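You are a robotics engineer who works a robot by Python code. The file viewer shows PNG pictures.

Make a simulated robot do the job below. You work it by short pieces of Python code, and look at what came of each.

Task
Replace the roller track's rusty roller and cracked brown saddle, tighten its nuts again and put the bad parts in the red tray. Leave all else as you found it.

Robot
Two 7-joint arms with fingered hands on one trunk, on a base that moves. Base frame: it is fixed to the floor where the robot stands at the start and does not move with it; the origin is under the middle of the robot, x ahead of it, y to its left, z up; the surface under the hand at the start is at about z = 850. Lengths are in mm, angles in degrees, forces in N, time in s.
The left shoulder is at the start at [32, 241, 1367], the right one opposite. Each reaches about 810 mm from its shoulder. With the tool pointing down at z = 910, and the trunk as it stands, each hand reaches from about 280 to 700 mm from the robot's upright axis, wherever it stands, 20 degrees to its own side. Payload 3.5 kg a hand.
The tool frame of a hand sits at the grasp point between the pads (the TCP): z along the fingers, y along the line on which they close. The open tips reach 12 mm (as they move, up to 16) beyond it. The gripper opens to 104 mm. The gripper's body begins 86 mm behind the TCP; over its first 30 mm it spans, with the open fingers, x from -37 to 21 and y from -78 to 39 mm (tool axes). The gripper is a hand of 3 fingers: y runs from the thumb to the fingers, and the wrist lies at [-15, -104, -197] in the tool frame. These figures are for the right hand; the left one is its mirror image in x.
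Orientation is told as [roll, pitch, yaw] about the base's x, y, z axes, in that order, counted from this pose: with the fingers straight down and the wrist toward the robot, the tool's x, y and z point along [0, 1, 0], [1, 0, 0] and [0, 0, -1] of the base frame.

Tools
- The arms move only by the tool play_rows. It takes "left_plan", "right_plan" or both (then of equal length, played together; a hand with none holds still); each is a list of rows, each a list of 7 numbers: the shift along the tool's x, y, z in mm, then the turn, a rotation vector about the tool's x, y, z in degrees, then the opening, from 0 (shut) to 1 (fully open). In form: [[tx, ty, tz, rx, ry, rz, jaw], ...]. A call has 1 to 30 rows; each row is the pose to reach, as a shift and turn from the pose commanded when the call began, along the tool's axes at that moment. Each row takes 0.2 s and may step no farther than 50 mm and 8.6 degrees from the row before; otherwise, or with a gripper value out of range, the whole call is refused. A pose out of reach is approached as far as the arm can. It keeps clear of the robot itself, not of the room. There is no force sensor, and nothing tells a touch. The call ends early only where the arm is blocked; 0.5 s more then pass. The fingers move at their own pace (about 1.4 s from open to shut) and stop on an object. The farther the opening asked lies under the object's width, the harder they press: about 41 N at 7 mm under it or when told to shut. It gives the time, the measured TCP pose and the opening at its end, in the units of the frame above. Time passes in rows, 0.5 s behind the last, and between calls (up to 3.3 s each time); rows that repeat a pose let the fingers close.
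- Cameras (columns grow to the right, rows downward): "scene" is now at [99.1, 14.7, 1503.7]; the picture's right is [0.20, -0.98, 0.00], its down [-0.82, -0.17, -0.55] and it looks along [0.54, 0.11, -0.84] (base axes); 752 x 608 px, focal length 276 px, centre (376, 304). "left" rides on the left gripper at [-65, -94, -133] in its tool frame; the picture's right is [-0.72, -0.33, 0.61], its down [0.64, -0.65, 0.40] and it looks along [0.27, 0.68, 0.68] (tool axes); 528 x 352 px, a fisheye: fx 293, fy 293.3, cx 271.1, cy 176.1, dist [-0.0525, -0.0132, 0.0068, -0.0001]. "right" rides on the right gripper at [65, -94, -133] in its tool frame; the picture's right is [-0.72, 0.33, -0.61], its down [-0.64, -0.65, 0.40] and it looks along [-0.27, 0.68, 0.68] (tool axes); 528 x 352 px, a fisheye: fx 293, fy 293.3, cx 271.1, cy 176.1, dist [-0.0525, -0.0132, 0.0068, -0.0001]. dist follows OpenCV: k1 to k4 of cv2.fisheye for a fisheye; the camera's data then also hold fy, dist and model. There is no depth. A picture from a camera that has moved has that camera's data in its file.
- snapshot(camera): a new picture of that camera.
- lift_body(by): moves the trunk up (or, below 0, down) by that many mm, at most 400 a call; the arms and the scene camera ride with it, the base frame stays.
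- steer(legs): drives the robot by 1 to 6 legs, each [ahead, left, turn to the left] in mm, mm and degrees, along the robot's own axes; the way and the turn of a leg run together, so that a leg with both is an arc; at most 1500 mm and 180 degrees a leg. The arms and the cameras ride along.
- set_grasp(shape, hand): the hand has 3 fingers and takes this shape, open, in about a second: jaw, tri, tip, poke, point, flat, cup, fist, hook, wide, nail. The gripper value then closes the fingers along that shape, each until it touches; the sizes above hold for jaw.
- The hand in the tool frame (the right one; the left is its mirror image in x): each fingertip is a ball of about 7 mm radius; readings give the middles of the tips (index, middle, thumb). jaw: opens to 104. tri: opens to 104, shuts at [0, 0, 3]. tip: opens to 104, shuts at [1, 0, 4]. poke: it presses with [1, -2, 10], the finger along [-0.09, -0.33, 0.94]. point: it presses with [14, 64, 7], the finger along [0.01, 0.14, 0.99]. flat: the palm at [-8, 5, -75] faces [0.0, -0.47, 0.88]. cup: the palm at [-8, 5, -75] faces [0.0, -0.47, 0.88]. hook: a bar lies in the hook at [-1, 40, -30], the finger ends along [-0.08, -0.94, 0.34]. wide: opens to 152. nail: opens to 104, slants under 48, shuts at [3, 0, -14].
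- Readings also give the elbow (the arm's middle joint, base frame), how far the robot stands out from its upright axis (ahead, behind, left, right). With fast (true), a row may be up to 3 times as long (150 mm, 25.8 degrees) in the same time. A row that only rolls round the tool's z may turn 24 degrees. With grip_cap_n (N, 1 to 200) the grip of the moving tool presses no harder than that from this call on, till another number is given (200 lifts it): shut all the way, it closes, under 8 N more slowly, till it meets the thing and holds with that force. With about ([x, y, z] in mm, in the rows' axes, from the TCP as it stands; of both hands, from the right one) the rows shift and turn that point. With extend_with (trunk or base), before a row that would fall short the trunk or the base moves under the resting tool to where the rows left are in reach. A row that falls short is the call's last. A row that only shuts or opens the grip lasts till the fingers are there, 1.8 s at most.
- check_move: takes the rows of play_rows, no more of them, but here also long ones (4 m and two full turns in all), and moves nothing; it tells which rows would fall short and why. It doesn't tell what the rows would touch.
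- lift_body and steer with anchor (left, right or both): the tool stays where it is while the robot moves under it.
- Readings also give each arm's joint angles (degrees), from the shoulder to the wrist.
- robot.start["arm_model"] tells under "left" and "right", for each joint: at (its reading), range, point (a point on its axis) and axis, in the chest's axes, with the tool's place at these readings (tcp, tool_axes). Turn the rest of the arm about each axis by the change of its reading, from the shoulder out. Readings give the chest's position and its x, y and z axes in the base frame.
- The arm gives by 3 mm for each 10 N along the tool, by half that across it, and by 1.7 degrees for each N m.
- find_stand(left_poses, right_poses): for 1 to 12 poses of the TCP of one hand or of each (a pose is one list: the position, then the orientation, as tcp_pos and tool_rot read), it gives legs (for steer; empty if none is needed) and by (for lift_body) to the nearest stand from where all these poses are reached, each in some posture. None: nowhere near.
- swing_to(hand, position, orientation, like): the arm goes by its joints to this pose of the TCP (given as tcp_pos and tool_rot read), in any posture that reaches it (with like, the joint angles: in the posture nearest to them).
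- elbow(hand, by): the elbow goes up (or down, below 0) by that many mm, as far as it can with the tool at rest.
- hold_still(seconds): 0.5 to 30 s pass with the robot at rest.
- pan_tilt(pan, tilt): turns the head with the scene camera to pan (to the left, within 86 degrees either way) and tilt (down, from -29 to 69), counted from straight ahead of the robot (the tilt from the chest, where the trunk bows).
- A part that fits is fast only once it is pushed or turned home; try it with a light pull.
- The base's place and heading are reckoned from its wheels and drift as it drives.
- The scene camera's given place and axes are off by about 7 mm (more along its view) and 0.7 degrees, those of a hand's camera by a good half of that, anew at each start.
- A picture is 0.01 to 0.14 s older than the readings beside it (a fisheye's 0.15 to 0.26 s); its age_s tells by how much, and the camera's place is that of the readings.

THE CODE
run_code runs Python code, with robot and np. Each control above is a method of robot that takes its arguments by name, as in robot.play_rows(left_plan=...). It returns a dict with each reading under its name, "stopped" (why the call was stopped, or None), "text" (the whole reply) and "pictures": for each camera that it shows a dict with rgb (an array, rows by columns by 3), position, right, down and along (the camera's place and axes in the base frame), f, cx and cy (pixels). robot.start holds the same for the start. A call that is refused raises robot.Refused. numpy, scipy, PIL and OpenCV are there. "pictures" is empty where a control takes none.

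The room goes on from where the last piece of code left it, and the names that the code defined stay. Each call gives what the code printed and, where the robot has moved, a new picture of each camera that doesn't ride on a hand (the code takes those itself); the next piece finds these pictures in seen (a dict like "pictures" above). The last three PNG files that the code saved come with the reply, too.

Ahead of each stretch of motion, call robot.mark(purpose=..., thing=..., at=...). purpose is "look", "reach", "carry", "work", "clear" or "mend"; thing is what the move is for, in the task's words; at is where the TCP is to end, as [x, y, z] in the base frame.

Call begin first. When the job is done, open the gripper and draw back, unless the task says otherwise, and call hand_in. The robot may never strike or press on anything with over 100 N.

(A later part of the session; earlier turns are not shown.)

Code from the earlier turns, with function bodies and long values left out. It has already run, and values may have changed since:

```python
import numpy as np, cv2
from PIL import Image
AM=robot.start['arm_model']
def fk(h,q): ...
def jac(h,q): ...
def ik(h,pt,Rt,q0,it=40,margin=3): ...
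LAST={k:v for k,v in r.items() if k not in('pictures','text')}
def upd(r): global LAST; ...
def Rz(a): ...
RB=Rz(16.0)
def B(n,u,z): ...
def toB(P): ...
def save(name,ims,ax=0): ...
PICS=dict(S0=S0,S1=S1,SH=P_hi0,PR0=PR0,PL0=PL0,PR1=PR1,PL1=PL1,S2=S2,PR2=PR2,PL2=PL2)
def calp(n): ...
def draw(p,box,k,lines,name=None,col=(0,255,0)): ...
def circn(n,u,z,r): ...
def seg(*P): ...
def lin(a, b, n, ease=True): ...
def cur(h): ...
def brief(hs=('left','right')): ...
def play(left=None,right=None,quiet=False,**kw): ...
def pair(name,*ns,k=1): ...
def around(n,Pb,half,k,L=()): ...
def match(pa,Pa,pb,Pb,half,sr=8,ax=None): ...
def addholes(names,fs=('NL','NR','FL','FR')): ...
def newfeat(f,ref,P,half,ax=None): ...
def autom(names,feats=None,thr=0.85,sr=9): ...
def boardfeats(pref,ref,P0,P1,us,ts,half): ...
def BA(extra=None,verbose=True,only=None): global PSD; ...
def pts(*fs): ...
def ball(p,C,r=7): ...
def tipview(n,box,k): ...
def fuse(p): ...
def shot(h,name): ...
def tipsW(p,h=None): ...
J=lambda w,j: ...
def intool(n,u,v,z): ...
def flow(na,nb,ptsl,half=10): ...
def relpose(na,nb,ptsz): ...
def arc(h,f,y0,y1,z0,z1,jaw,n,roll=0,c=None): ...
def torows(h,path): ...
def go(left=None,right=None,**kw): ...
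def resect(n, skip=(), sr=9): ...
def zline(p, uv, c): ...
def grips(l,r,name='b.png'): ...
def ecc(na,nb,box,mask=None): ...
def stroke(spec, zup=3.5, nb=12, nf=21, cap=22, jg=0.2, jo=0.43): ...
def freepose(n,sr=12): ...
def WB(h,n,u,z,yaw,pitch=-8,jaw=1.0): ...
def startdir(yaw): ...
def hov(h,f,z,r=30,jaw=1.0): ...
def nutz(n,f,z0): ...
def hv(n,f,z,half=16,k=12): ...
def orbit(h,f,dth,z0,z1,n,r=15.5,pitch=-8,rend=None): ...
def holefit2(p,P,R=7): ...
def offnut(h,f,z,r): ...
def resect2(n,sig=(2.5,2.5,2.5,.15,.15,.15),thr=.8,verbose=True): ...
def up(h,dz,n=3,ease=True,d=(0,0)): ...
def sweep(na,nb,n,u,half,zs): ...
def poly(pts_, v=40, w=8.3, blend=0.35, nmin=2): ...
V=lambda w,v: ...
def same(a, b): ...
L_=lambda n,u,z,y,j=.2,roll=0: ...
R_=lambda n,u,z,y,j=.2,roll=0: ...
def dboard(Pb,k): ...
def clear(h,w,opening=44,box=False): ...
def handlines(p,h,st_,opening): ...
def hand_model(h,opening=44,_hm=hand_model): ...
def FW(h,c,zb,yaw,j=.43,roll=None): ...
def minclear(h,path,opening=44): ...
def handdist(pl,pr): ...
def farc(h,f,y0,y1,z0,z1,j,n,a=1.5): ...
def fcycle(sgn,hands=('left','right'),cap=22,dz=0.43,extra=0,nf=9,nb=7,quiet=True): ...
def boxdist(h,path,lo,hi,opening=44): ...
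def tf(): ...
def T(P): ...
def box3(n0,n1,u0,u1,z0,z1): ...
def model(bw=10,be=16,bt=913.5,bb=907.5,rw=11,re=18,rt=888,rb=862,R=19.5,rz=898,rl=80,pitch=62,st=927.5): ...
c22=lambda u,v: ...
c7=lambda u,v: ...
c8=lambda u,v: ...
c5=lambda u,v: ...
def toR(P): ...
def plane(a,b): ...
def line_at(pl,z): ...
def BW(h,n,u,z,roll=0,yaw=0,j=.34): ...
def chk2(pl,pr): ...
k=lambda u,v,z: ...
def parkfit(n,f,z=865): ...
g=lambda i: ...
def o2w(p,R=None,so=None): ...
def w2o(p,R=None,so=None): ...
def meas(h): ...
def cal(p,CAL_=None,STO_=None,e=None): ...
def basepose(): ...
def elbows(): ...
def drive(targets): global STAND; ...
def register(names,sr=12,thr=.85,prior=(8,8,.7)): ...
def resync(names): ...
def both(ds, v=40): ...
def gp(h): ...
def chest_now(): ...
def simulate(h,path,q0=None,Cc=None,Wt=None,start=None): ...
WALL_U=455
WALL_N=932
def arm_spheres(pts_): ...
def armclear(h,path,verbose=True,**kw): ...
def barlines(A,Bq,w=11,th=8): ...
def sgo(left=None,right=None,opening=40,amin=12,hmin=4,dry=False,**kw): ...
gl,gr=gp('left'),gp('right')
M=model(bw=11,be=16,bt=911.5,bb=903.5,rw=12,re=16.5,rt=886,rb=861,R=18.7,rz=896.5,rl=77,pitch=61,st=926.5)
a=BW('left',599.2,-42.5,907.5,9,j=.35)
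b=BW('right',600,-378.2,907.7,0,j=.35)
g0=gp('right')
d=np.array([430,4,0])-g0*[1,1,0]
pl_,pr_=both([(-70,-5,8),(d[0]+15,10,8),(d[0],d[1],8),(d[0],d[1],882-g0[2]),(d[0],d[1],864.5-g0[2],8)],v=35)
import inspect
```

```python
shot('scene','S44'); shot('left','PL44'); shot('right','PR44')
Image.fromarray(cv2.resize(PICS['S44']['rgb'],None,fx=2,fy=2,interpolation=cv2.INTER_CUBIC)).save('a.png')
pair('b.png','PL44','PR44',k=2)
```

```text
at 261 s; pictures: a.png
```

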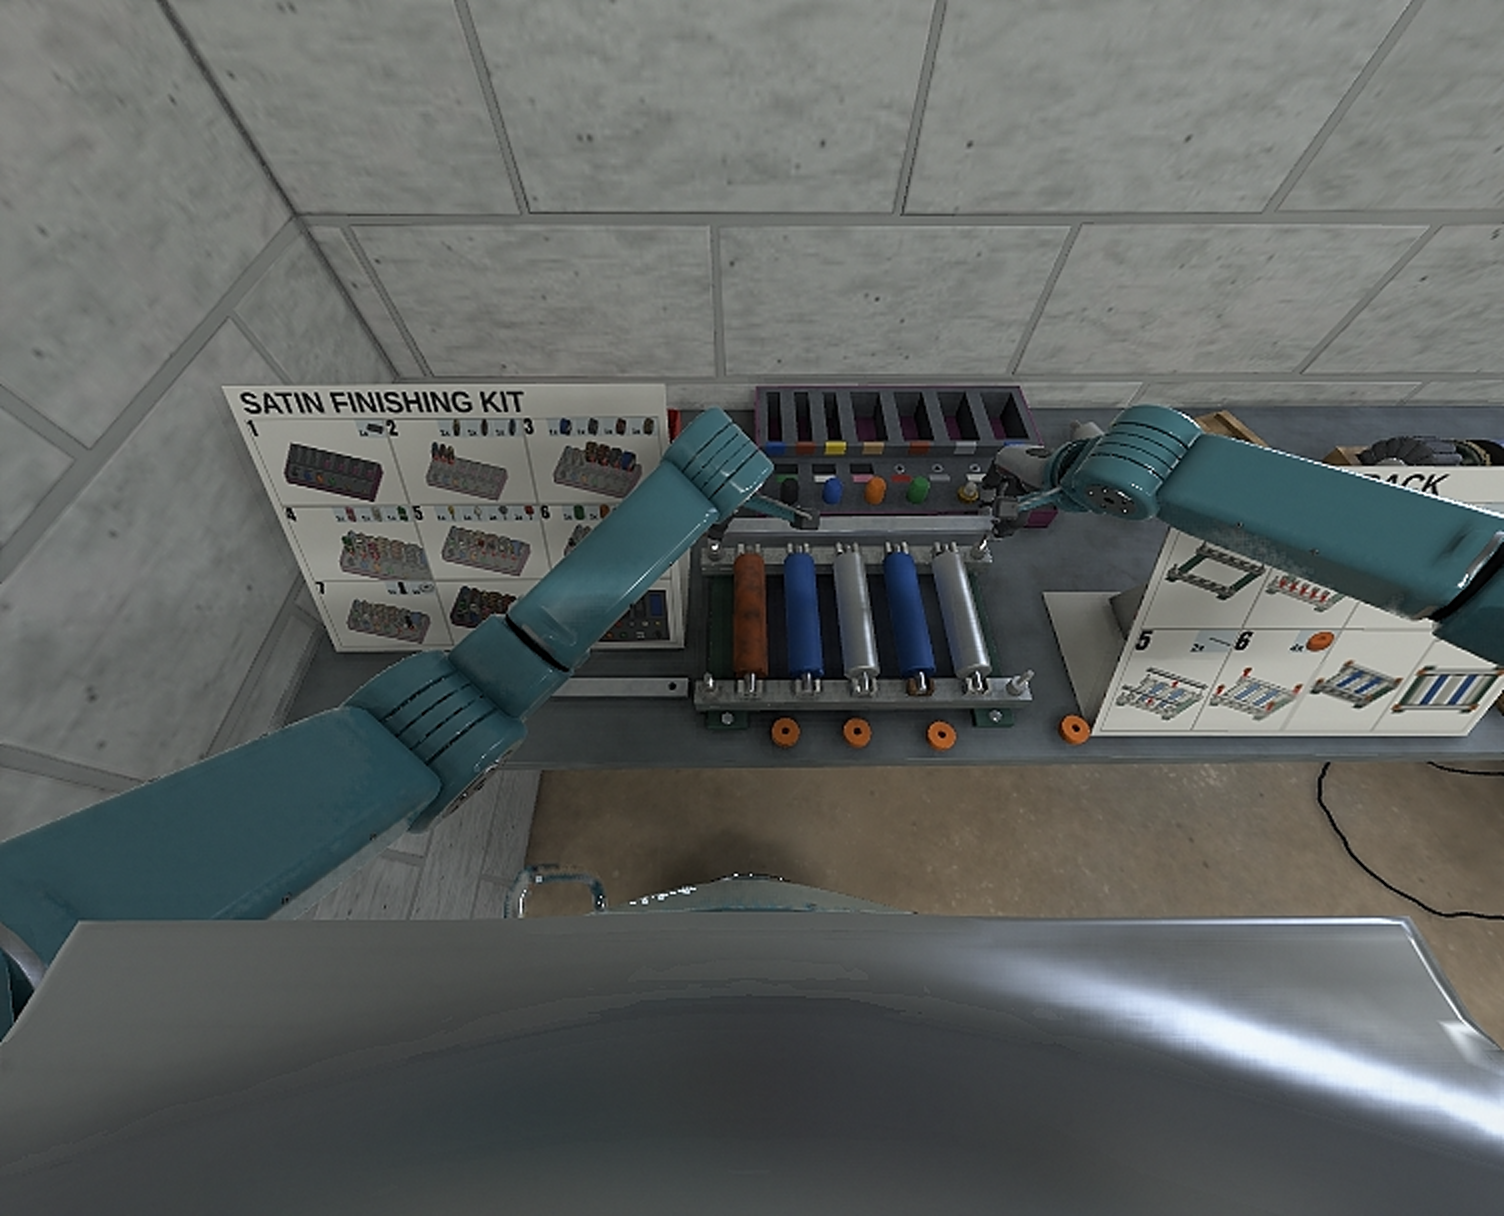

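```python
def elbow_sim(h,q,by,Cc=None):
    C,c=chest_now() if Cc is None else Cc; q=np.array(q,float); p0,R0_,pts,_=fk(h,q); z0=(C@pts[3]+c)[2]; rg=np.array(AM[h]['range'])
    for it in range(400):
        p_,R_,pts_,Jm=jac(h,q); z=(C@pts_[3]+c)[2]
        if abs(z-z0)>=abs(by): break
        nv=np.linalg.svd(Jm)[2][-1]; z2=(C@fk(h,q+nv*.3)[2][3]+c)[2]
        if abs(z2-z)<.02: break
        q2=q+nv*.5*np.sign((z2-z)*by); q2,ok=ik(h,p0,R0_,q2,margin=1)
        if not ok or np.abs(q2-q).max()<.05: break
        q=q2
    return q,toB(C@fk(h,q)[2][3]+c).round()
g0=gp('right'); d=np.array([430,4,0])-g0*[1,1,0]
pl,pr=both([(-70,-5,8),(d[0]+15,10,8),(d[0],d[1],8),(d[0],d[1],882-g0[2])],v=35)
o=simulate('left',pl)
for i,(x,w) in enumerate(zip(o,pl)): print(i,toB(w[0]).round(),x[1][3].round(),x[0].round())
for by in (-30,-60):
    q,e=elbow_sim('left',LAST['left_joint angles'],by); print(by,e,q.round()); armclear('left',pl,q0=q)
```

```text
0 [585. -47. 948.] [ 286.  131. 1087.] [ 37.  -1. -45.  83.  -8. -86.  40.]
1 [552. -49. 952.] [ 269.  137. 1074.] [ 33.   1. -46.  91. -10. -91.  41.]
2 [522. -49. 954.] [ 253.  144. 1064.] [ 29.   2. -48.  98. -12. -95.  42.]
3 [488. -43. 955.] [ 233.  155. 1053.] [ 25.   4. -50. 106. -14. -99.  43.]
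4 [456. -36. 955.] [ 213.  166. 1044.] [  21.    6.  -52.  113.  -16. -102.   44.]
5 [443. -11. 955.] [ 200.  190. 1041.] [  18.   11.  -51.  119.  -15. -102.   43.]
6 [442.  24. 955.] [ 190.  220. 1043.] [  16.   16.  -47.  123.  -12. -101.   42.]
7 [440.  55. 955.] [ 180.  247. 1048.] [ 14.  21. -44. 126.  -9. -99.  42.]
8 [439.  90. 955.] [ 167.  277. 1056.] [ 12.  27. -39. 129.  -5. -96.  41.]
9 [437. 124. 955.] [ 153.  306. 1068.] [  9.  33. -35. 131.   0. -92.  41.]
10 [436. 159. 955.] [ 138.  334. 1084.] [  6.  39. -29. 132.   5. -88.  40.]
11 [435. 191. 955.] [ 125.  358. 1102.] [  2.  45. -24. 132.   9. -83.  40.]
12 [433. 225. 955.] [ 111.  383. 1126.] [ -3.  51. -19. 131.  14. -77.  41.]
13 [432. 260. 955.] [  97.  403. 1152.] [ -8.  57. -13. 130.  19. -70.  40.]
14 [431. 295. 955.] [  86.  420. 1180.] [-15.  62.  -6. 127.  23. -63.  40.]
15 [429. 327. 952.] [  78.  431. 1203.] [-22.  66.   0. 124.  27. -56.  39.]
16 [429. 337. 930.] [  75.  427. 1195.] [-22.  64.  -2. 120.  26. -52.  38.]
17 [429. 337. 897.] [  73.  415. 1173.] [-19.  60.  -6. 115.  22. -49.  36.]
18 [429. 337. 885.] [  73.  411. 1165.] [-18.  59.  -8. 113.  21. -48.  36.]
-30 [ 258.   74. 1079.] [ 30. -13. -27.  79. -23. -80.  25.]
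 arm left {'wallL': (69, 15), 'boardL': (117, 0), 'bench': (107, 0)} ik err 0.2 end elbow [  45.  303. 1068.] q [-16.  28.  14. 113.  23. -61.  -2.]
-60 [ 258.   74. 1079.] [ 30. -13. -27.  79. -23. -80.  25.]
 arm left {'wallL': (69, 15), 'boardL': (117, 0), 'bench': (107, 0)} ik err 0.2 end elbow [  45.  303. 1068.] q [-16.  28.  14. 113.  23. -61.  -2.]
at 261 s; pictures: none, as the robot has not moved
```

```python
robot.mark(purpose='carry',thing='far hold-down bar',at=B(430,341,868).tolist())
r=upd(robot.elbow(hand='left',by=-20)); print(r['text'][:300]); print(elbows(),LAST['left_joint angles']); brief()
pl,pr=both([(-70,-5,8),(d[0]+15,10,8),(d[0],d[1],8),(d[0],d[1],880-g0[2])],v=35)
sgo(pl,pr,opening=20,dry=True)
```

```text
clock: 261.5
left_tcp_pos: [585.9, 121.7, 947.0]
left_tool_rot: [8.8, -0.1, 16.2]
left_width: 16.0
left_shape: jaw
left_fingertips: [[-6.4, 14.5, 4.7], [11.2, 14.7, 2.9], [-0.2, -17.0, 3.0]]
left_joint angles: [36.2, -4.1, -39.4, 78.9, -11.4, -83.2, 36.4]
left_elbow: [237.9, 187.4, 1090.9]
right_tcp
{'left': [280.0, 114.0, 1091.0], 'right': [274.0, -546.0, 1217.0]} [36.2, -4.1, -39.4, 78.9, -11.4, -83.2, 36.4]
  left B [596.7 -45.3 947. ] rot [ 8.8 -0.1  0.2] err [-2.2  0.2  0.3] [-0.2  -0.1   0.16] w 16.0 tips [[-6.4, 14.5, 4.7], [11.2, 14.7, 2.9], [-0.2, -17.0, 3.0]]
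  right B [ 599.9 -377.1  946.3] rot [ 0.1  0.  -0.1] err [ 0.2 -1.7 -1. ] [ 0.1  -0.   -0.14] w 19.2 tips [[3.6, 15.5, 3.5], [-12.5, 17.0, 2.8], [-1.1, -16.0, 1.9]]
 arm left {'wallL': (-15, 15), 'boardL': (117, 0), 'bench': (98, 1)} ik err 0.2 end elbow [  57.  384. 1133.] q [-19.  49.  -1. 112.  22. -51.  24.]
  hand left rows 19 board 0 (19.2, [21.0, 18.0, -98.0]) wall 81
 arm right {'boardR': (51, 0), 'bench': (113, 18)} ik err 0.2 end elbow [ 304. -286. 1107.] q [ 46.  -2. -91.  87.   6. -89.  90.]
  hand right rows 19 board 18 (33.7, [7.0, 30.0, -18.0]) wall 297
  hands apart 142.0
Traceback (most recent call last):
  File "code95", line 4, in <module>
    sgo(pl,pr,opening=20,dry=True)
    ~~~^^^^^^^^^^^^^^^^^^^^^^^^^^^
  File "code88", line 13, in sgo
    if not ok: raise RuntimeError('too close')
               ^^^^^^^^^^^^^^^^^^^^^^^^^^^^^^^
RuntimeError: too close
at 261 s; pictures: scene
```

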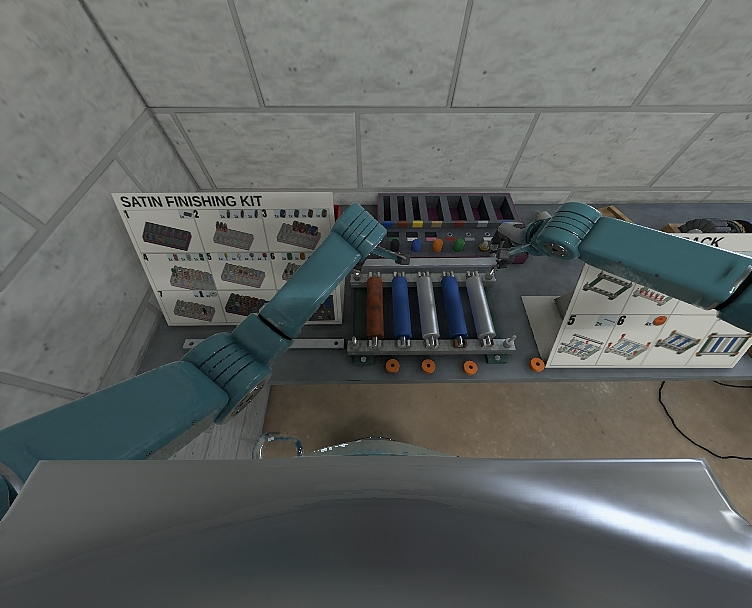

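```python
pl,pr=both([(-70,-5,8),(d[0]+15,10,8),(d[0]+6,235,8)],v=35)
m,o=armclear('left',pl)
q,e=elbow_sim('left',o[-1][0],-60); print(e,q.round())
sgo(pl,pr,opening=20)
```

```text
arm left {'wallL': (55, 12), 'boardL': (117, 0), 'bench': (98, 1)} ik err 0.2 end elbow [ 112.  334. 1082.] q [ -1.  38. -19. 132.   7. -84.  33.]
[  82.  158. 1024.] [ -6.   0.   4. 132.  -4. -85.  -8.]
 arm left {'wallL': (55, 12), 'boardL': (117, 0), 'bench': (98, 1)} ik err 0.2 end elbow [ 112.  334. 1082.] q [ -1.  38. -19. 132.   7. -84.  33.]
  hand left rows 13 board 0 (19.2, [21.0, 18.0, -98.0]) wall 229
 arm right {'boardR': (51, 0)} ik err 0.2 end elbow [ 308. -434. 1135.] q [ 50.  26. -84. 121.  13. -96.  85.]
  hand right rows 13 board 1 (36.5, [-15.0, -62.0, -145.0]) wall 297
  hands apart 142.0
t 264.5
  left B [434.4 190.  954.8] rot [ 8.8 -0.2  0.2] err [-0.5  0.5  0.1] [-0.2  -0.2   0.16] w 16.0 tips [[-6.4, 14.5, 4.7], [10.3, 15.1, 4.0], [-0.2, -17.0, 3.0]]
  right B [ 435.5 -141.9  955.6] rot [ 0.   0.  -0.2] err [-0.2 -1.5  0.3] [ 0.    0.   -0.24] w 19.2 tips [[3.6, 15.5, 3.5], [-12.5, 17.0, 2.8], [-1.1, -16.0, 1.9]]
{'left': [114.0, 338.0, 1086.0], 'right': [309.0, -433.0, 1136.0]}
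at 264 s; pictures: scene
```

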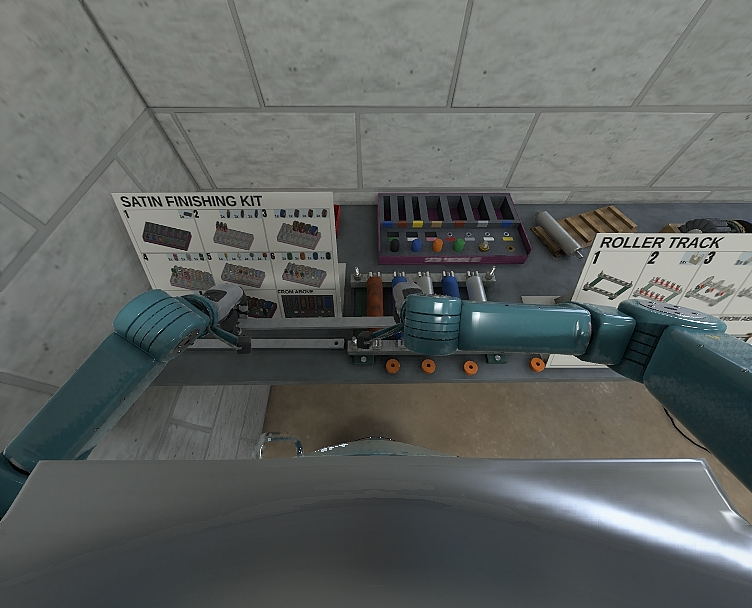

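```python
r=upd(robot.elbow(hand='left',by=-48)); print(elbows(),LAST['left_joint angles']); brief()
g0=gp('right'); d=np.array([430,4,0])-g0*[1,1,0]
pl,pr=both([(d[0],d[1],0),(d[0],d[1],882-g0[2])],v=35)
sgo(pl,pr,opening=20)
shot('left','PL45'); shot('right','PR45'); pair('b.png','PL45','PR45',k=2)
```

```text
{'left': [90.0, 266.0, 1044.0], 'right': [309.0, -433.0, 1136.0]} [-5.6, 22.0, -7.9, 132.1, 2.4, -85.6, 16.0]
  left B [434.4 190.4 954.3] rot [ 8.8 -0.1  0.2] err [-0.5  1.  -0.4] [-0.2  -0.1   0.16] w 16.0 tips [[-6.4, 14.5, 4.7], [11.1, 15.0, 3.5], [0.0, -15.7, 2.7]]
  right B [ 435.7 -142.   955.6] rot [ 0.1  0.  -0.2] err [ 0.  -1.6  0.3] [ 0.1  -0.   -0.24] w 18.7 tips [[5.7, 14.7, 2.9], [-11.0, 16.0, 2.5], [-1.1, -16.0, 1.9]]
 arm left {'wallL': (54, 4), 'bench': (115, 7)} ik err 0.2 end elbow [  45.  318. 1077.] q [-16.  31.  12. 113.  23. -59.   2.]
  hand left rows 8 board 7 (34.4, [-7.0, 30.0, -18.0]) wall 81
 arm right {'bench': (115, 7)} ik err 0.2 end elbow [ 307. -286. 1109.] q [ 47.  -2. -91.  87.   7. -89.  91.]
  hand right rows 8 board 7 (34.6, [7.0, 30.0, -18.0]) wall 364
  hands apart 142.0
t 267.7
  left B [427.4 338.  884.5] rot [ 8.9 -0.2  0.2] err [-1.5  1.3 -0.5] [-0.1  -0.2   0.16] w 16.0 tips [[-6.4, 14.5, 4.7], [11.1, 15.0, 3.5], [0.0, -15.7, 2.7]]
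  right B [430.5   6.7 883.3] rot [-0.2  0.2 -0.2] err [ 0.8 -0.1 -2.3] [-0.2   0.2  -0.24] w 18.3 tips [[8.4, 15.0, 4.1], [-11.0, 16.0, 2.5], [-0.3, -15.3, 1.6]]
{'left': [44.0, 317.0, 1076.0], 'right': [303.0, -286.0, 1105.0]}
at 268 s; pictures: scene
```

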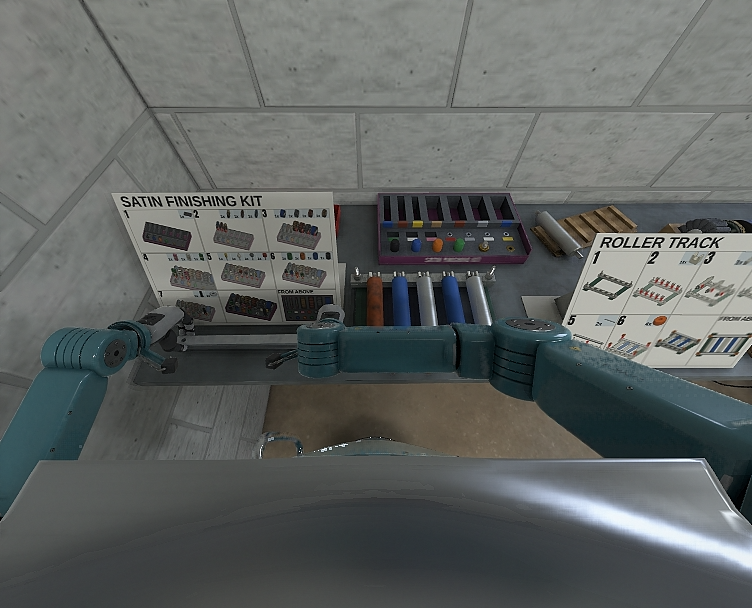

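```python
L=[(l,(0,255,0)) for l in barlines([430,4,859.5],[430,341,859.5])]
gl,gr=gp('left'),gp('right'); L+=[(l,(255,255,0)) for l in barlines(gr+[0,0,4],gl+[0,0,4])]
save('b.png',[draw(calp(n),(100,100,450,352),3,L) for n in('PL45','PR45')],0)
save('c.png',[draw(calp(n),(100,100,450,352),3,[]) for n in('PL45','PR45')],0)
```

```text
at 268 s; pictures: b.png, c.png
```

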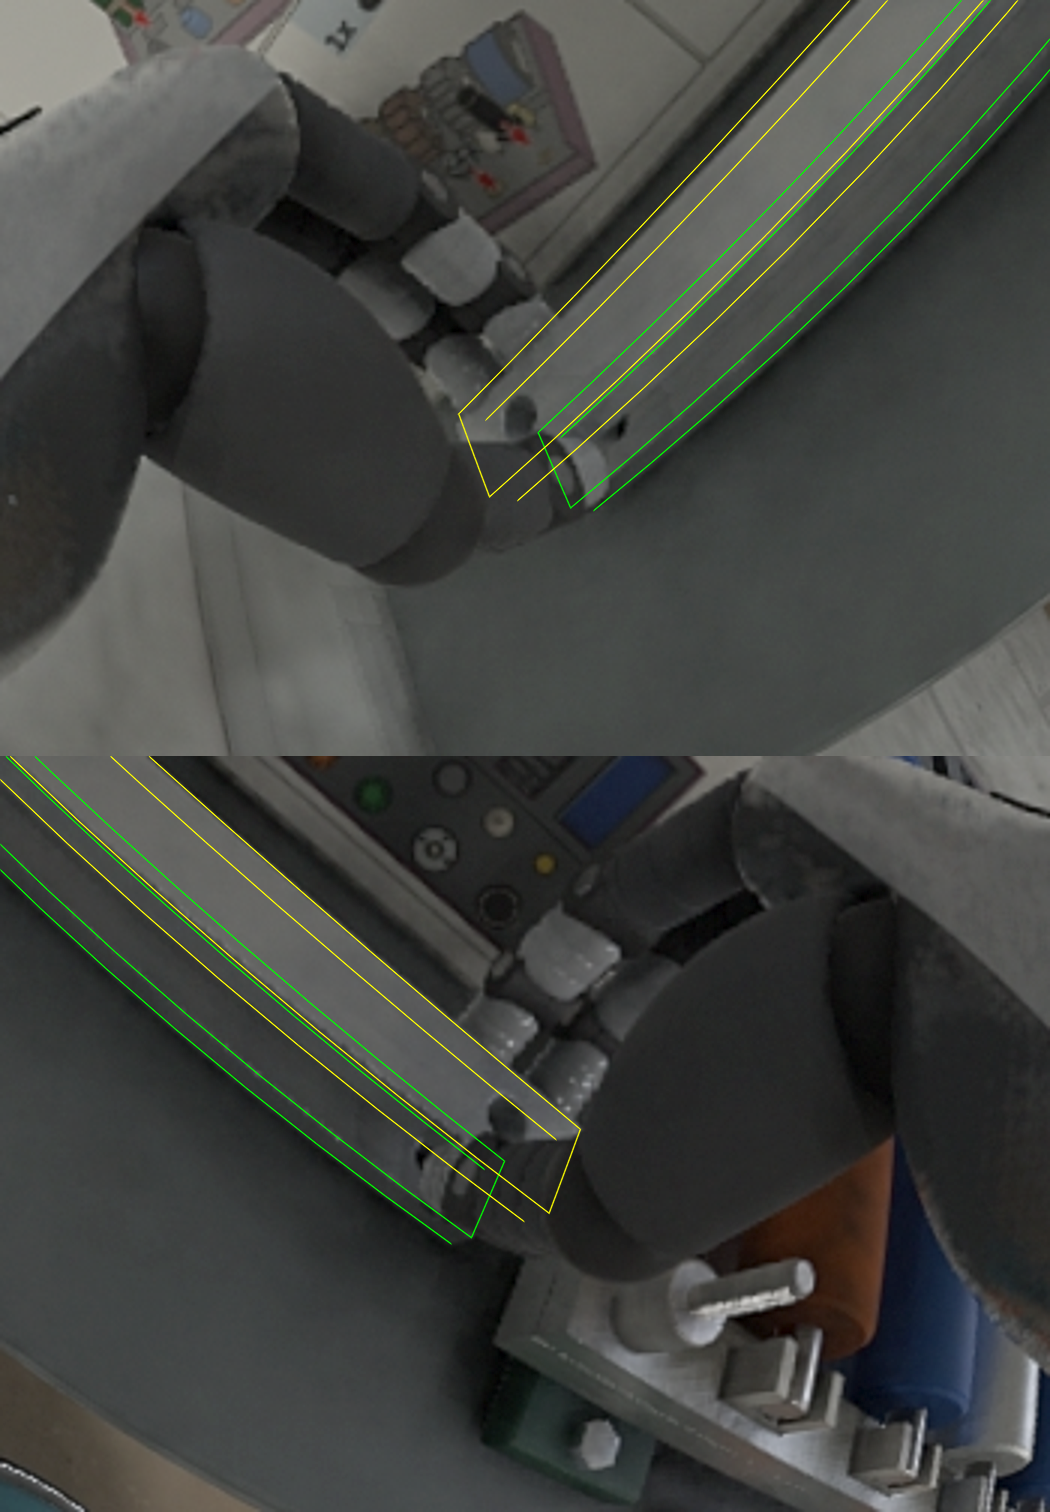

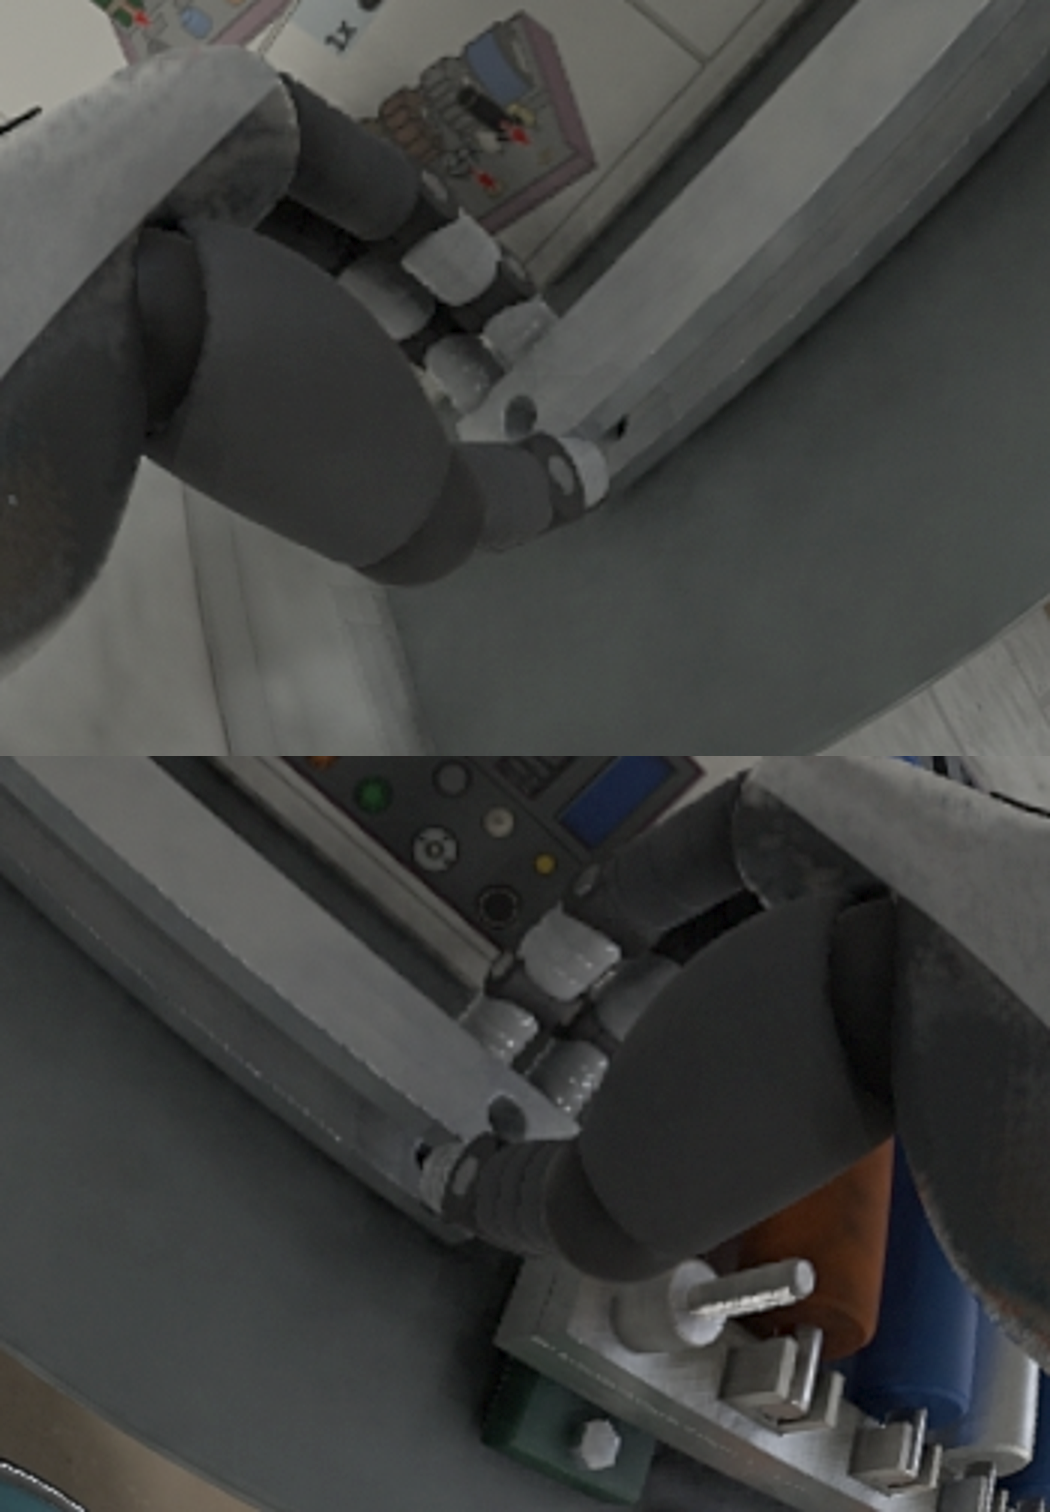

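```python
g0=gp('right')
pl,pr=both([(0,0,863.6-g0[2])],v=9)
pl+= [J(pl[-1],.33)]; pr+=[J(pr[-1],.33)]
play(pl,pr)
P,R=hand_model('right',44)
print(np.c_[P,R].round(1).tolist())
shot('left','PL46'); shot('right','PR46')
save('c.png',[draw(calp(n),(100,100,450,352),3,[]) for n in('PL46','PR46')],0)
```

```text
t 269.8
  left B [428.1 337.  865.4] rot [ 8.8 -0.2  0.2] err [-0.8  0.3 -1.2] [-0.2  -0.2   0.16] w 34.5 tips [[-6.3, 25.0, 3.4], [10.7, 24.9, 4.0], [-0.3, -25.6, 3.9]]
  right B [429.6   5.7 867. ] rot [0.  0.  0.1] err [-0.1 -1.1 -0.2] [0.   0.   0.06] w 35.7 tips [[6.5, 24.6, 3.3], [-10.6, 24.0, 2.4], [-0.4, -24.8, 2.5]]
[[10.0, 28.0, -84.0, 11.0], [9.6, 31.6, -75.6, 11.0], [9.2, 35.2, -67.2, 11.0], [8.8, 38.8, -58.8, 11.0], [8.4, 42.4, -50.4, 11.0], [8.0, 46.0, -42.0, 11.0], [8.0, 46.0, -42.0, 9.5], [7.8, 45.1, -37.2, 9.5], [7.6, 44.2, -32.4, 9.5], [7.4, 43.3, -27.6, 9.5], [7.2, 42.4, -22.8, 9.5], [7.0, 41.5, -18.0, 9.5], [7.0, 41.5, -18.0, 8.0], [6.8, 39.1, -13.6, 8.0], [6.6, 36.7, -9.2, 8.0], [6.4, 34.3, -4.8, 8.0], [6.2, 31.9, -0.4, 8.0], [6.0, 29.5, 4.0, 8.0], [-15.0, 28.0, -84.0, 11.0], [-14.6, 31.6, -75.6, 11.0], [-14.2, 35.2, -67.2, 11.0], [-13.8, 38.8, -58.8, 11.0], [-13.4, 42.4, -50.4, 11.0], [-13.0, 46.0, -42.0, 11.0], [-13.0, 46.0, -42.0, 9.5], [-12.8, 45.1, -37.2, 9.5], [-12.6, 44.2, -32.4, 9.5], [-12.4, 43.3, -27.6, 9.5], [-12.2, 42.4, -22.8, 9.5], [-12.0, 41.5, -18.0, 9.5], [-12.0, 41.5, -18.0, 8.0], [-11.8, 39.1, -13.6, 8.0], [-11.6, 36.7, -9.2, 8.0], [-11.4, 34.3, -4.8, 8.0], [-11.2, 31.9, -0.4, 8.0], [-11.0, 29.5, 4.0, 8.0], [4.0, -45.0, -105.0, 17.0], [4.0, -46.4, -96.0, 17.0], [4.0, -47.8, -87.0, 17.0], [4.0, -49.2, -78.0, 17.0], [4.0, -50.6, -69.0, 17.0], [4.0, -52.0, -60.0, 17.0], [4.0, -52.0, -60.0, 12.0], [3.6, -50.5, -52.4, 12.0], [3.2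, -49.0, -44.8, 12.0], [2.8, -47.5, -37.2, 12.0], [2.4, -46.0, -29.6, 12.0], [2.0, -44.5, -22.0, 12.0], [2.0, -44.5, -22.0, 9.0], [1.6, -41.5, -17.0, 9.0], [1.2, -38.5, -12.0, 9.0], [0.8, -35.5, -7.0, 9.0], [0.4, -32.5, -2.0, 9.0], [0.0, -29.5, 3.0, 9.0], [-21.0, 18.0, -98.0, 16.0], [-21.0, 5.4, -105.4, 16.0], [-21.0, -7.2, -112.8, 16.0], [-21.0, -19.8, -120.2, 16.0], [-21.0, -32.4, -127.6, 16.0], [-21.0, -45.0, -135.0, 16.0], [5.0, 18.0, -98.0, 16.0], [5.0, 5.4, -105.4, 16.0], [5.0, -7.2, -112.8, 16.0], [5.0, -19.8, -120.2, 16.0], [5.0, -32.4, -127.6, 16.0], [5.0, -45.0, -135.0, 16.0], [-15.0, -62.0, -145.0, 38.0], [-15.0, -65.6, -149.4, 38.0], [-15.0, -69.2, -153.8, 38.0], [-15.0, -72.8, -158.2, 38.0], [-15.0, -76.4, -162.6, 38.0], [-15.0, -80.0, -167.0, 38.0], [65.0, -97.0, -137.0, 19.0], [65.0, -97.0, -137.0, 19.0], [65.0, -97.0, -137.0, 19.0], [65.0, -97.0, -137.0, 19.0], [65.0, -97.0, -137.0, 19.0], [65.0, -97.0, -137.0, 19.0], [60.0, -100.0, -145.0, 9.0], [52.0, -97.0, -150.0, 9.0], [44.0, -94.0, -155.0, 9.0], [36.0, -91.0, -160.0, 9.0], [28.0, -88.0, -165.0, 9.0], [20.0, -85.0, -170.0, 9.0], [-15.0, -104.0, -197.0, 53.0]]
at 270 s; pictures: scene, c.png
```

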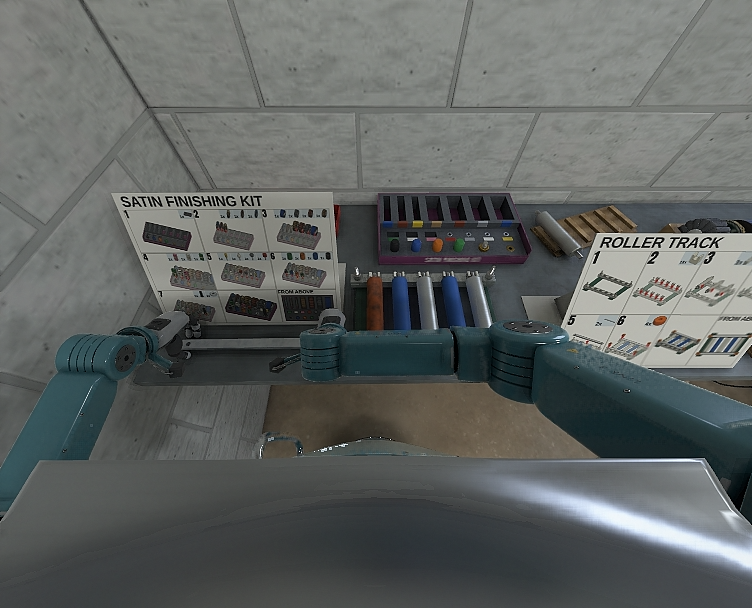

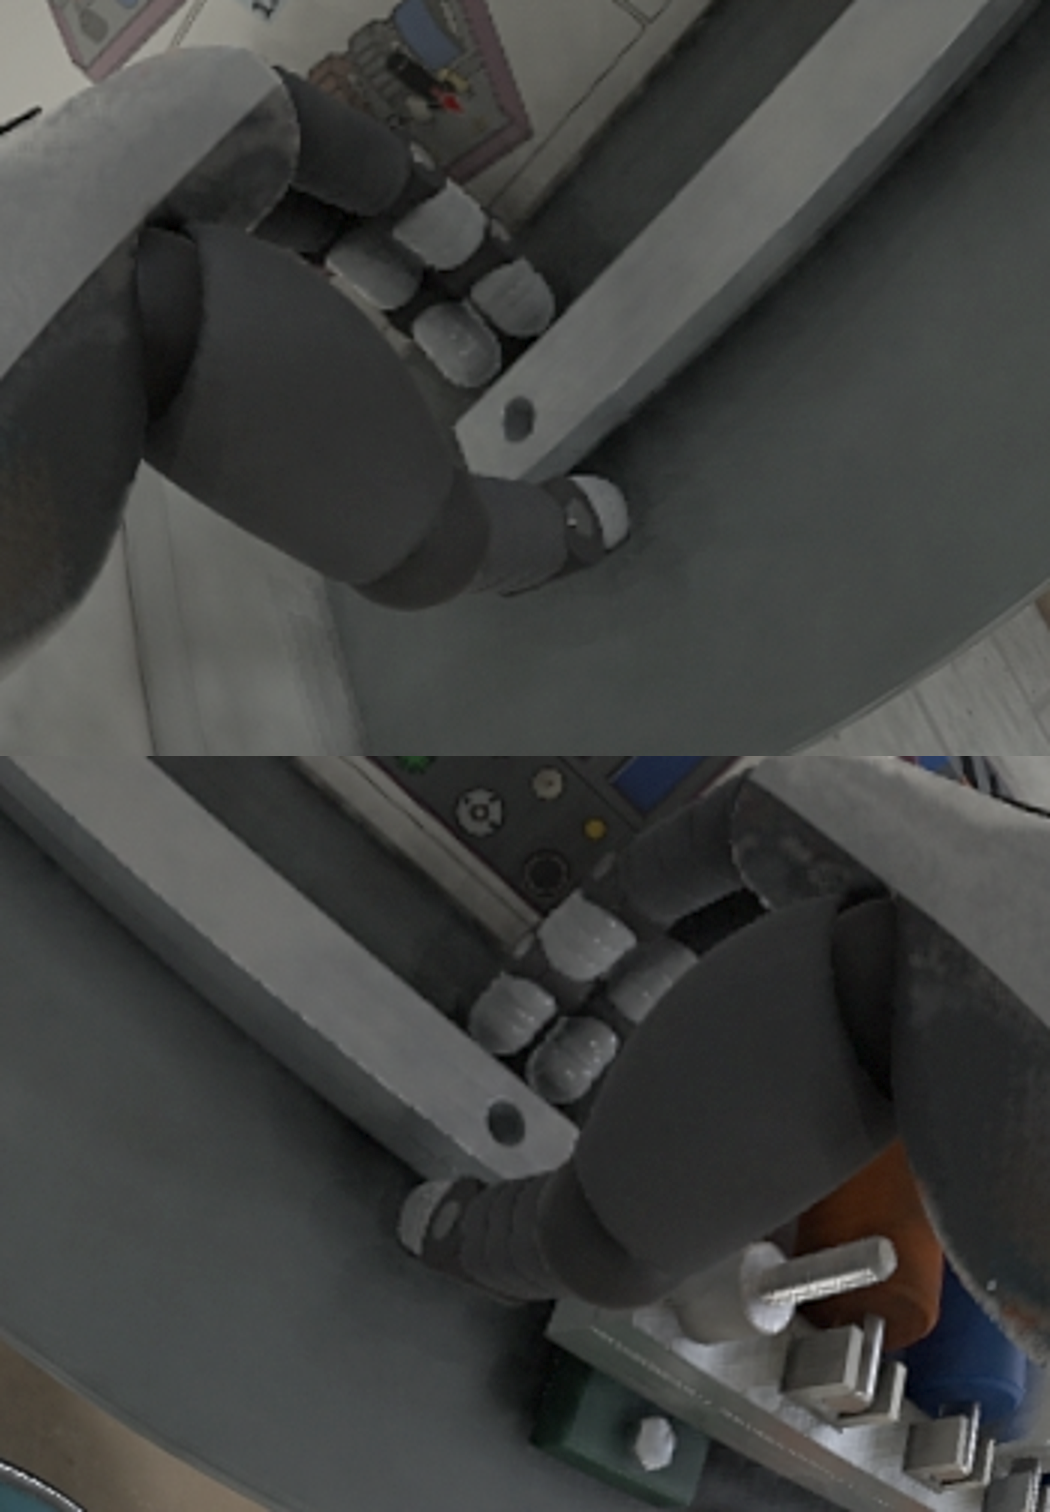

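```python
STACK={h:gp(h) for h in('left','right')}; print(STACK)
RU=lambda k:-210.5+61*(2-k)   # k=0 rusty ... 4
def rollclear(h,w,opening,ks):
    P,R=hand_model(h,opening); X=(w[0]+P@w[1].T)@RB; out=[]
    for k in ks:
        dr=np.hypot(X[:,1]-RU(k),X[:,2]-896.5)-18.7; dn=np.abs(X[:,0]-505.6)-76.5
        d_=np.where(dn>0,np.hypot(np.maximum(dr,0),dn),dr)-R; out.append(round(d_.min(),1))
    return out
for op in (37,42,44):
    print(op,[(zb,rollclear('right',BW('right',505.6,RU(3),zb,0,90),op,[2,3,4])) for zb in (900,897,894,891)])
wr=BW('right',505.6,RU(3),940,0,90,.42)
c=cur('right'); pr=poly([c,J(up('right',45)[-1],.36),BW('right',425,-40,975,0,15,.4),BW('right',490,-240,975,0,80,.42),wr],v=40)
c=cur('left'); pl=poly([c,up('left',45)[-1],BW('left',410,250,975,5,0,.36),BW('left',390,40,985,0,0,.36)],v=40)
pl,pr=same(pl,pr)
sgo(pl,pr,dry=True); chk2(pl,pr)
for x in simulate('left',pl)[::3]: print(x[1][3].round(),x[0].round())
```

```text
{'left': array([429.2, 339.7, 863.4]), 'right': array([430. ,   4. , 863.6])}
37 [(900, [np.float64(5.8), np.float64(-1.1), np.float64(4.3)]), (897, [np.float64(3.9), np.float64(-1.4), np.float64(2.0)]), (894, [np.float64(1.9), np.float64(-1.3), np.float64(-0.3)]), (891, [np.float64(0.1), np.float64(-0.9), np.float64(-2.6)])]
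42 [(900, [np.float64(3.6), np.float64(1.4), np.float64(2.1)]), (897, [np.float64(2.1), np.float64(1.1), np.float64(0.5)]), (894, [np.float64(0.0), np.float64(1.2), np.float64(-1.9)]), (891, [np.float64(-1.9), np.float64(1.5), np.float64(-4.2)])]
44 [(900, [np.float64(2.8), np.float64(2.4), np.float64(1.2)]), (897, [np.float64(1.3), np.float64(2.1), np.float64(-0.3)]), (894, [np.float64(-0.7), np.float64(2.2), np.float64(-2.5)]), (891, [np.float64(-2.7), np.float64(2.5), np.float64(-4.9)])]
 arm left {'wallL': (69, 2), 'bench': (109, 0)} ik err 0.2 end elbow [  94.  179. 1025.] q [ -3.   7. -30. 140. -16. -99.  25.]
  hand left rows 14 board 0 (22.7, [-7.0, 40.0, -18.0]) wall 81
 arm right {'boardR': (47, 13), 'bench': (113, 0)} ik err 0.1 end elbow [ 304. -530. 1236.] q [ 69.  48. -90.  87. 110. -51. -66.]
  hand right rows 14 board 0 (24.7, [-12.0, 40.0, -18.0]) wall 361
  hands apart 142.0
every row is in reach
[  45.  315. 1075.] [-16.  31.  11. 112.  23. -58.   1.]
[  45.  317. 1077.] [-16.  31.  13. 126.  23. -72.   7.]
[  59.  293. 1060.] [-12.  27.   5. 139.  16. -85.  15.]
[  78.  242. 1037.] [ -7.  18. -13. 143.   1. -94.  21.]
[  93.  186. 1025.] [ -4.   8. -28. 141. -14. -98.  25.]
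at 270 s; pictures: scene
```

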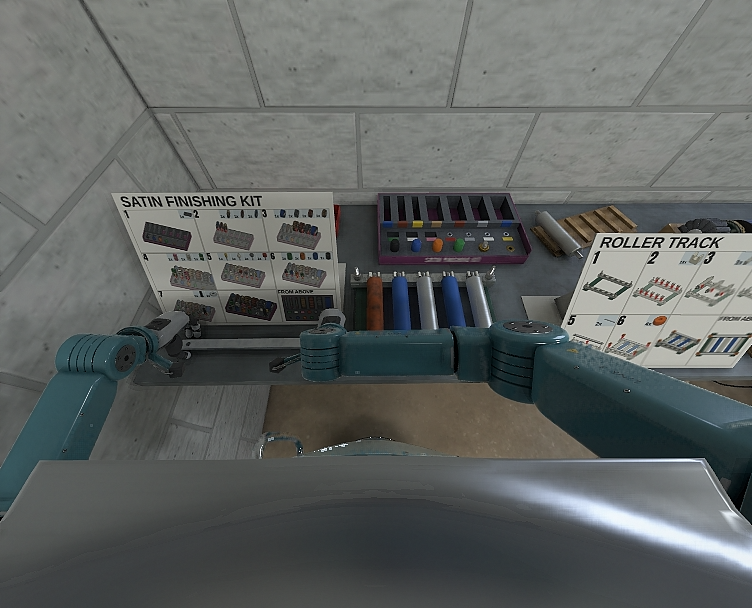

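```python
robot.mark(purpose='reach',thing='blue roller over the cracked saddle',at=B(505.6,RU(3),900).tolist())
wr=BW('right',505.6,RU(3),932,0,90,.41)
c=cur('right'); pr=poly([c,J(up('right',65)[-1],.35),BW('right',432,-45,975,0,15,.4),BW('right',495,-250,965,0,84,.41),wr],v=45)
c=cur('left'); pl=poly([c,up('left',45)[-1],BW('left',412,250,965,5,0,.34),BW('left',412,-100,975,0,0,.3)],v=45)
pl,pr=same(pl,pr)
print(boxdist('right',pr,[408,-47,850],[416,-38,927],36).min(),boxdist('left',pl,[408,-47,850],[416,-38,927],36).min())
sgo(pl,pr)
shot('left','PL47'); shot('right','PR47'); shot('scene','S47')
save('c.png',[draw(calp(n),(0,0,528,352),2,[]) for n in('PL47','PR47')],0)
```

```text
22.1 42.9
 arm left {'wallL': (69, 1), 'bench': (113, 0)} ik err 0.2 end elbow [ 130.   77. 1035.] q [  5. -11. -46. 117. -32. -96.  33.]
  hand left rows 15 board 0 (24.7, [-7.0, 40.0, -18.0]) wall 81
 arm right {'boardR': (44, 14), 'bench': (112, 0)} ik err 0.1 end elbow [ 305. -528. 1233.] q [ 69.  47. -91.  86. 110. -50. -67.]
  hand right rows 15 board 0 (24.3, [-12.0, 40.0, -18.0]) wall 361
  hands apart 104.0
t 273.3
  left B [ 411.4 -101.8  978.3] rot [ 0.1 -0.2 -0. ] err [-0.3  0.7 -0.3] [ 0.1  -0.2  -0.04] w 31.9 tips [[-6.0, 21.5, 3.8], [10.8, 23.1, 3.9], [-1.5, -23.8, 2.9]]
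  right B [ 503.1 -273.5  935.1] rot [ 0.  -0.2 89.9] err [ 0.3 -1.7 -0.5] [ 0.2  -0.   -0.14] w 41.0 tips [[6.1, 28.2, 3.8], [-10.4, 28.2, 4.1], [-0.1, -28.7, 2.8]]
{'left': [182.0, 122.0, 1034.0], 'right': [302.0, -525.0, 1230.0]}
at 273 s; pictures: scene, c.png
```

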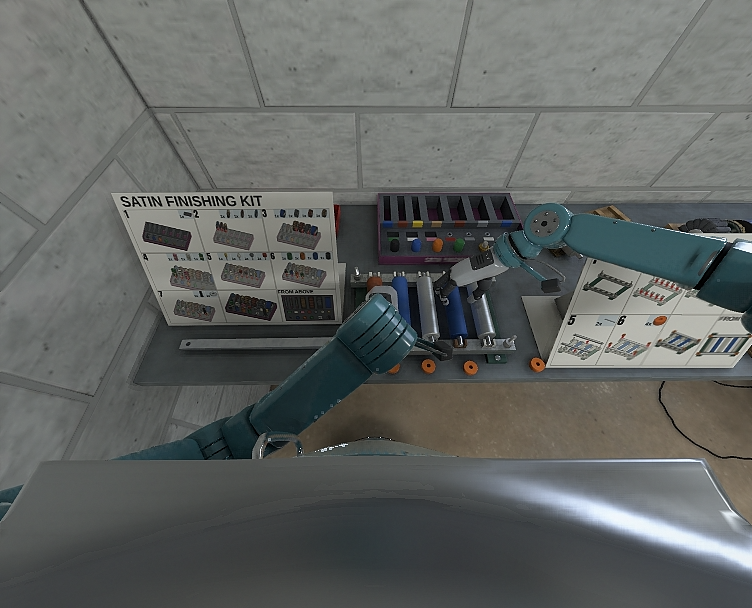

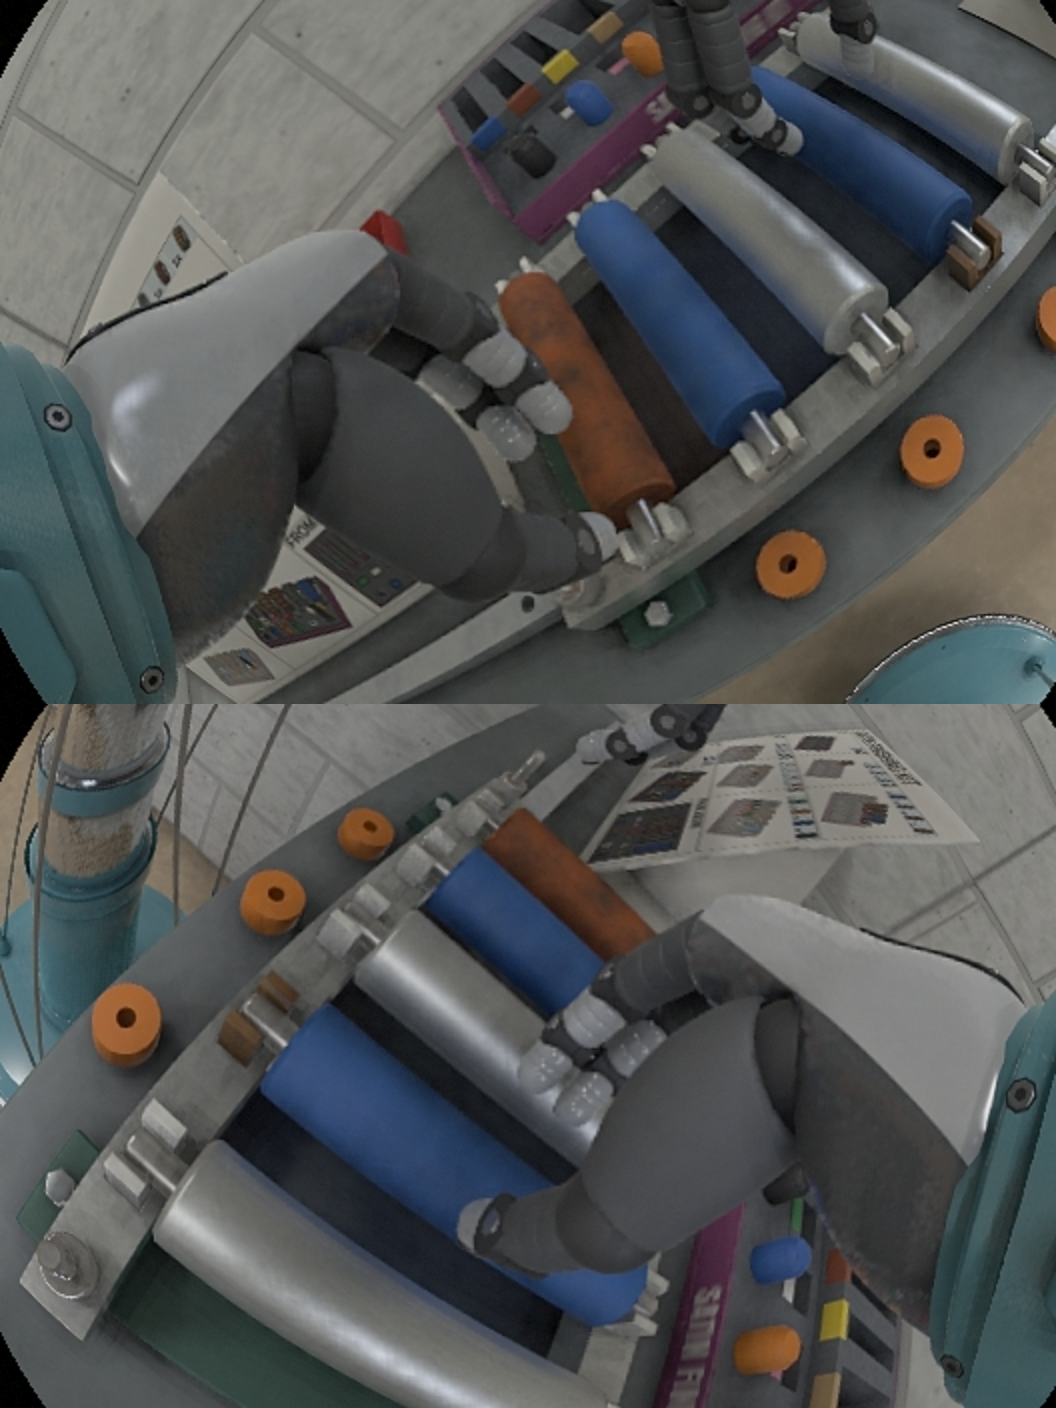

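```python
def rollerlines(n,u,z,ang_=0,R=18.7,hl=76.5,sr=4.5,sl=98.5):
    Q=Rz(ang_); L=[]
    for s in(-1,1):
        L+=[circn(s*hl,0,0,R)@Q.T+[n,u,z],circn(s*sl,0,0,sr)@Q.T+[n,u,z]]
    return L
def saddlelines(n,u,zb=886,w=13,t=8,h=17.5,sw=5,sd=12,ang_=0):
    pr=np.array([[-w,0],[-w,h],[-sw,h],[-sw,h-sd],[sw,h-sd],[sw,h],[w,h],[w,0],[-w,0]],float); Q=Rz(ang_); L=[]
    for s in(-1,1): L.append(seg(*np.c_[np.full(len(pr),s*t),pr])@Q.T+[n,u,zb])
    for a in pr[:-1]: L.append(seg(np.r_[-t,a],np.r_[t,a])@Q.T+[n,u,zb])
    return L
L=[]
for k in range(5): L+=[(l,(255,0,255)) for l in rollerlines(505.6,RU(k),896.5)]
save('a.png',[draw(calp('PR47'),(0,40,400,352),4,L)],0)
S=[(l,(0,255,0)) for l in saddlelines(412.4,RU(3))]
save('b.png',[np.concatenate([around(n,[412.4,RU(3),895],24,14,l) for l in ([],S)],1) for n in('PL47','PR47')],0)
S=[(l,(0,255,0)) for l in saddlelines(412.4,RU(2))]
save('c.png',[np.concatenate([around(n,[412.4,RU(2),895],24,14,l) for l in ([],S)],1) for n in('PL47','PR47')],0)
```

```text
at 273 s; pictures: a.png, b.png, c.png
```

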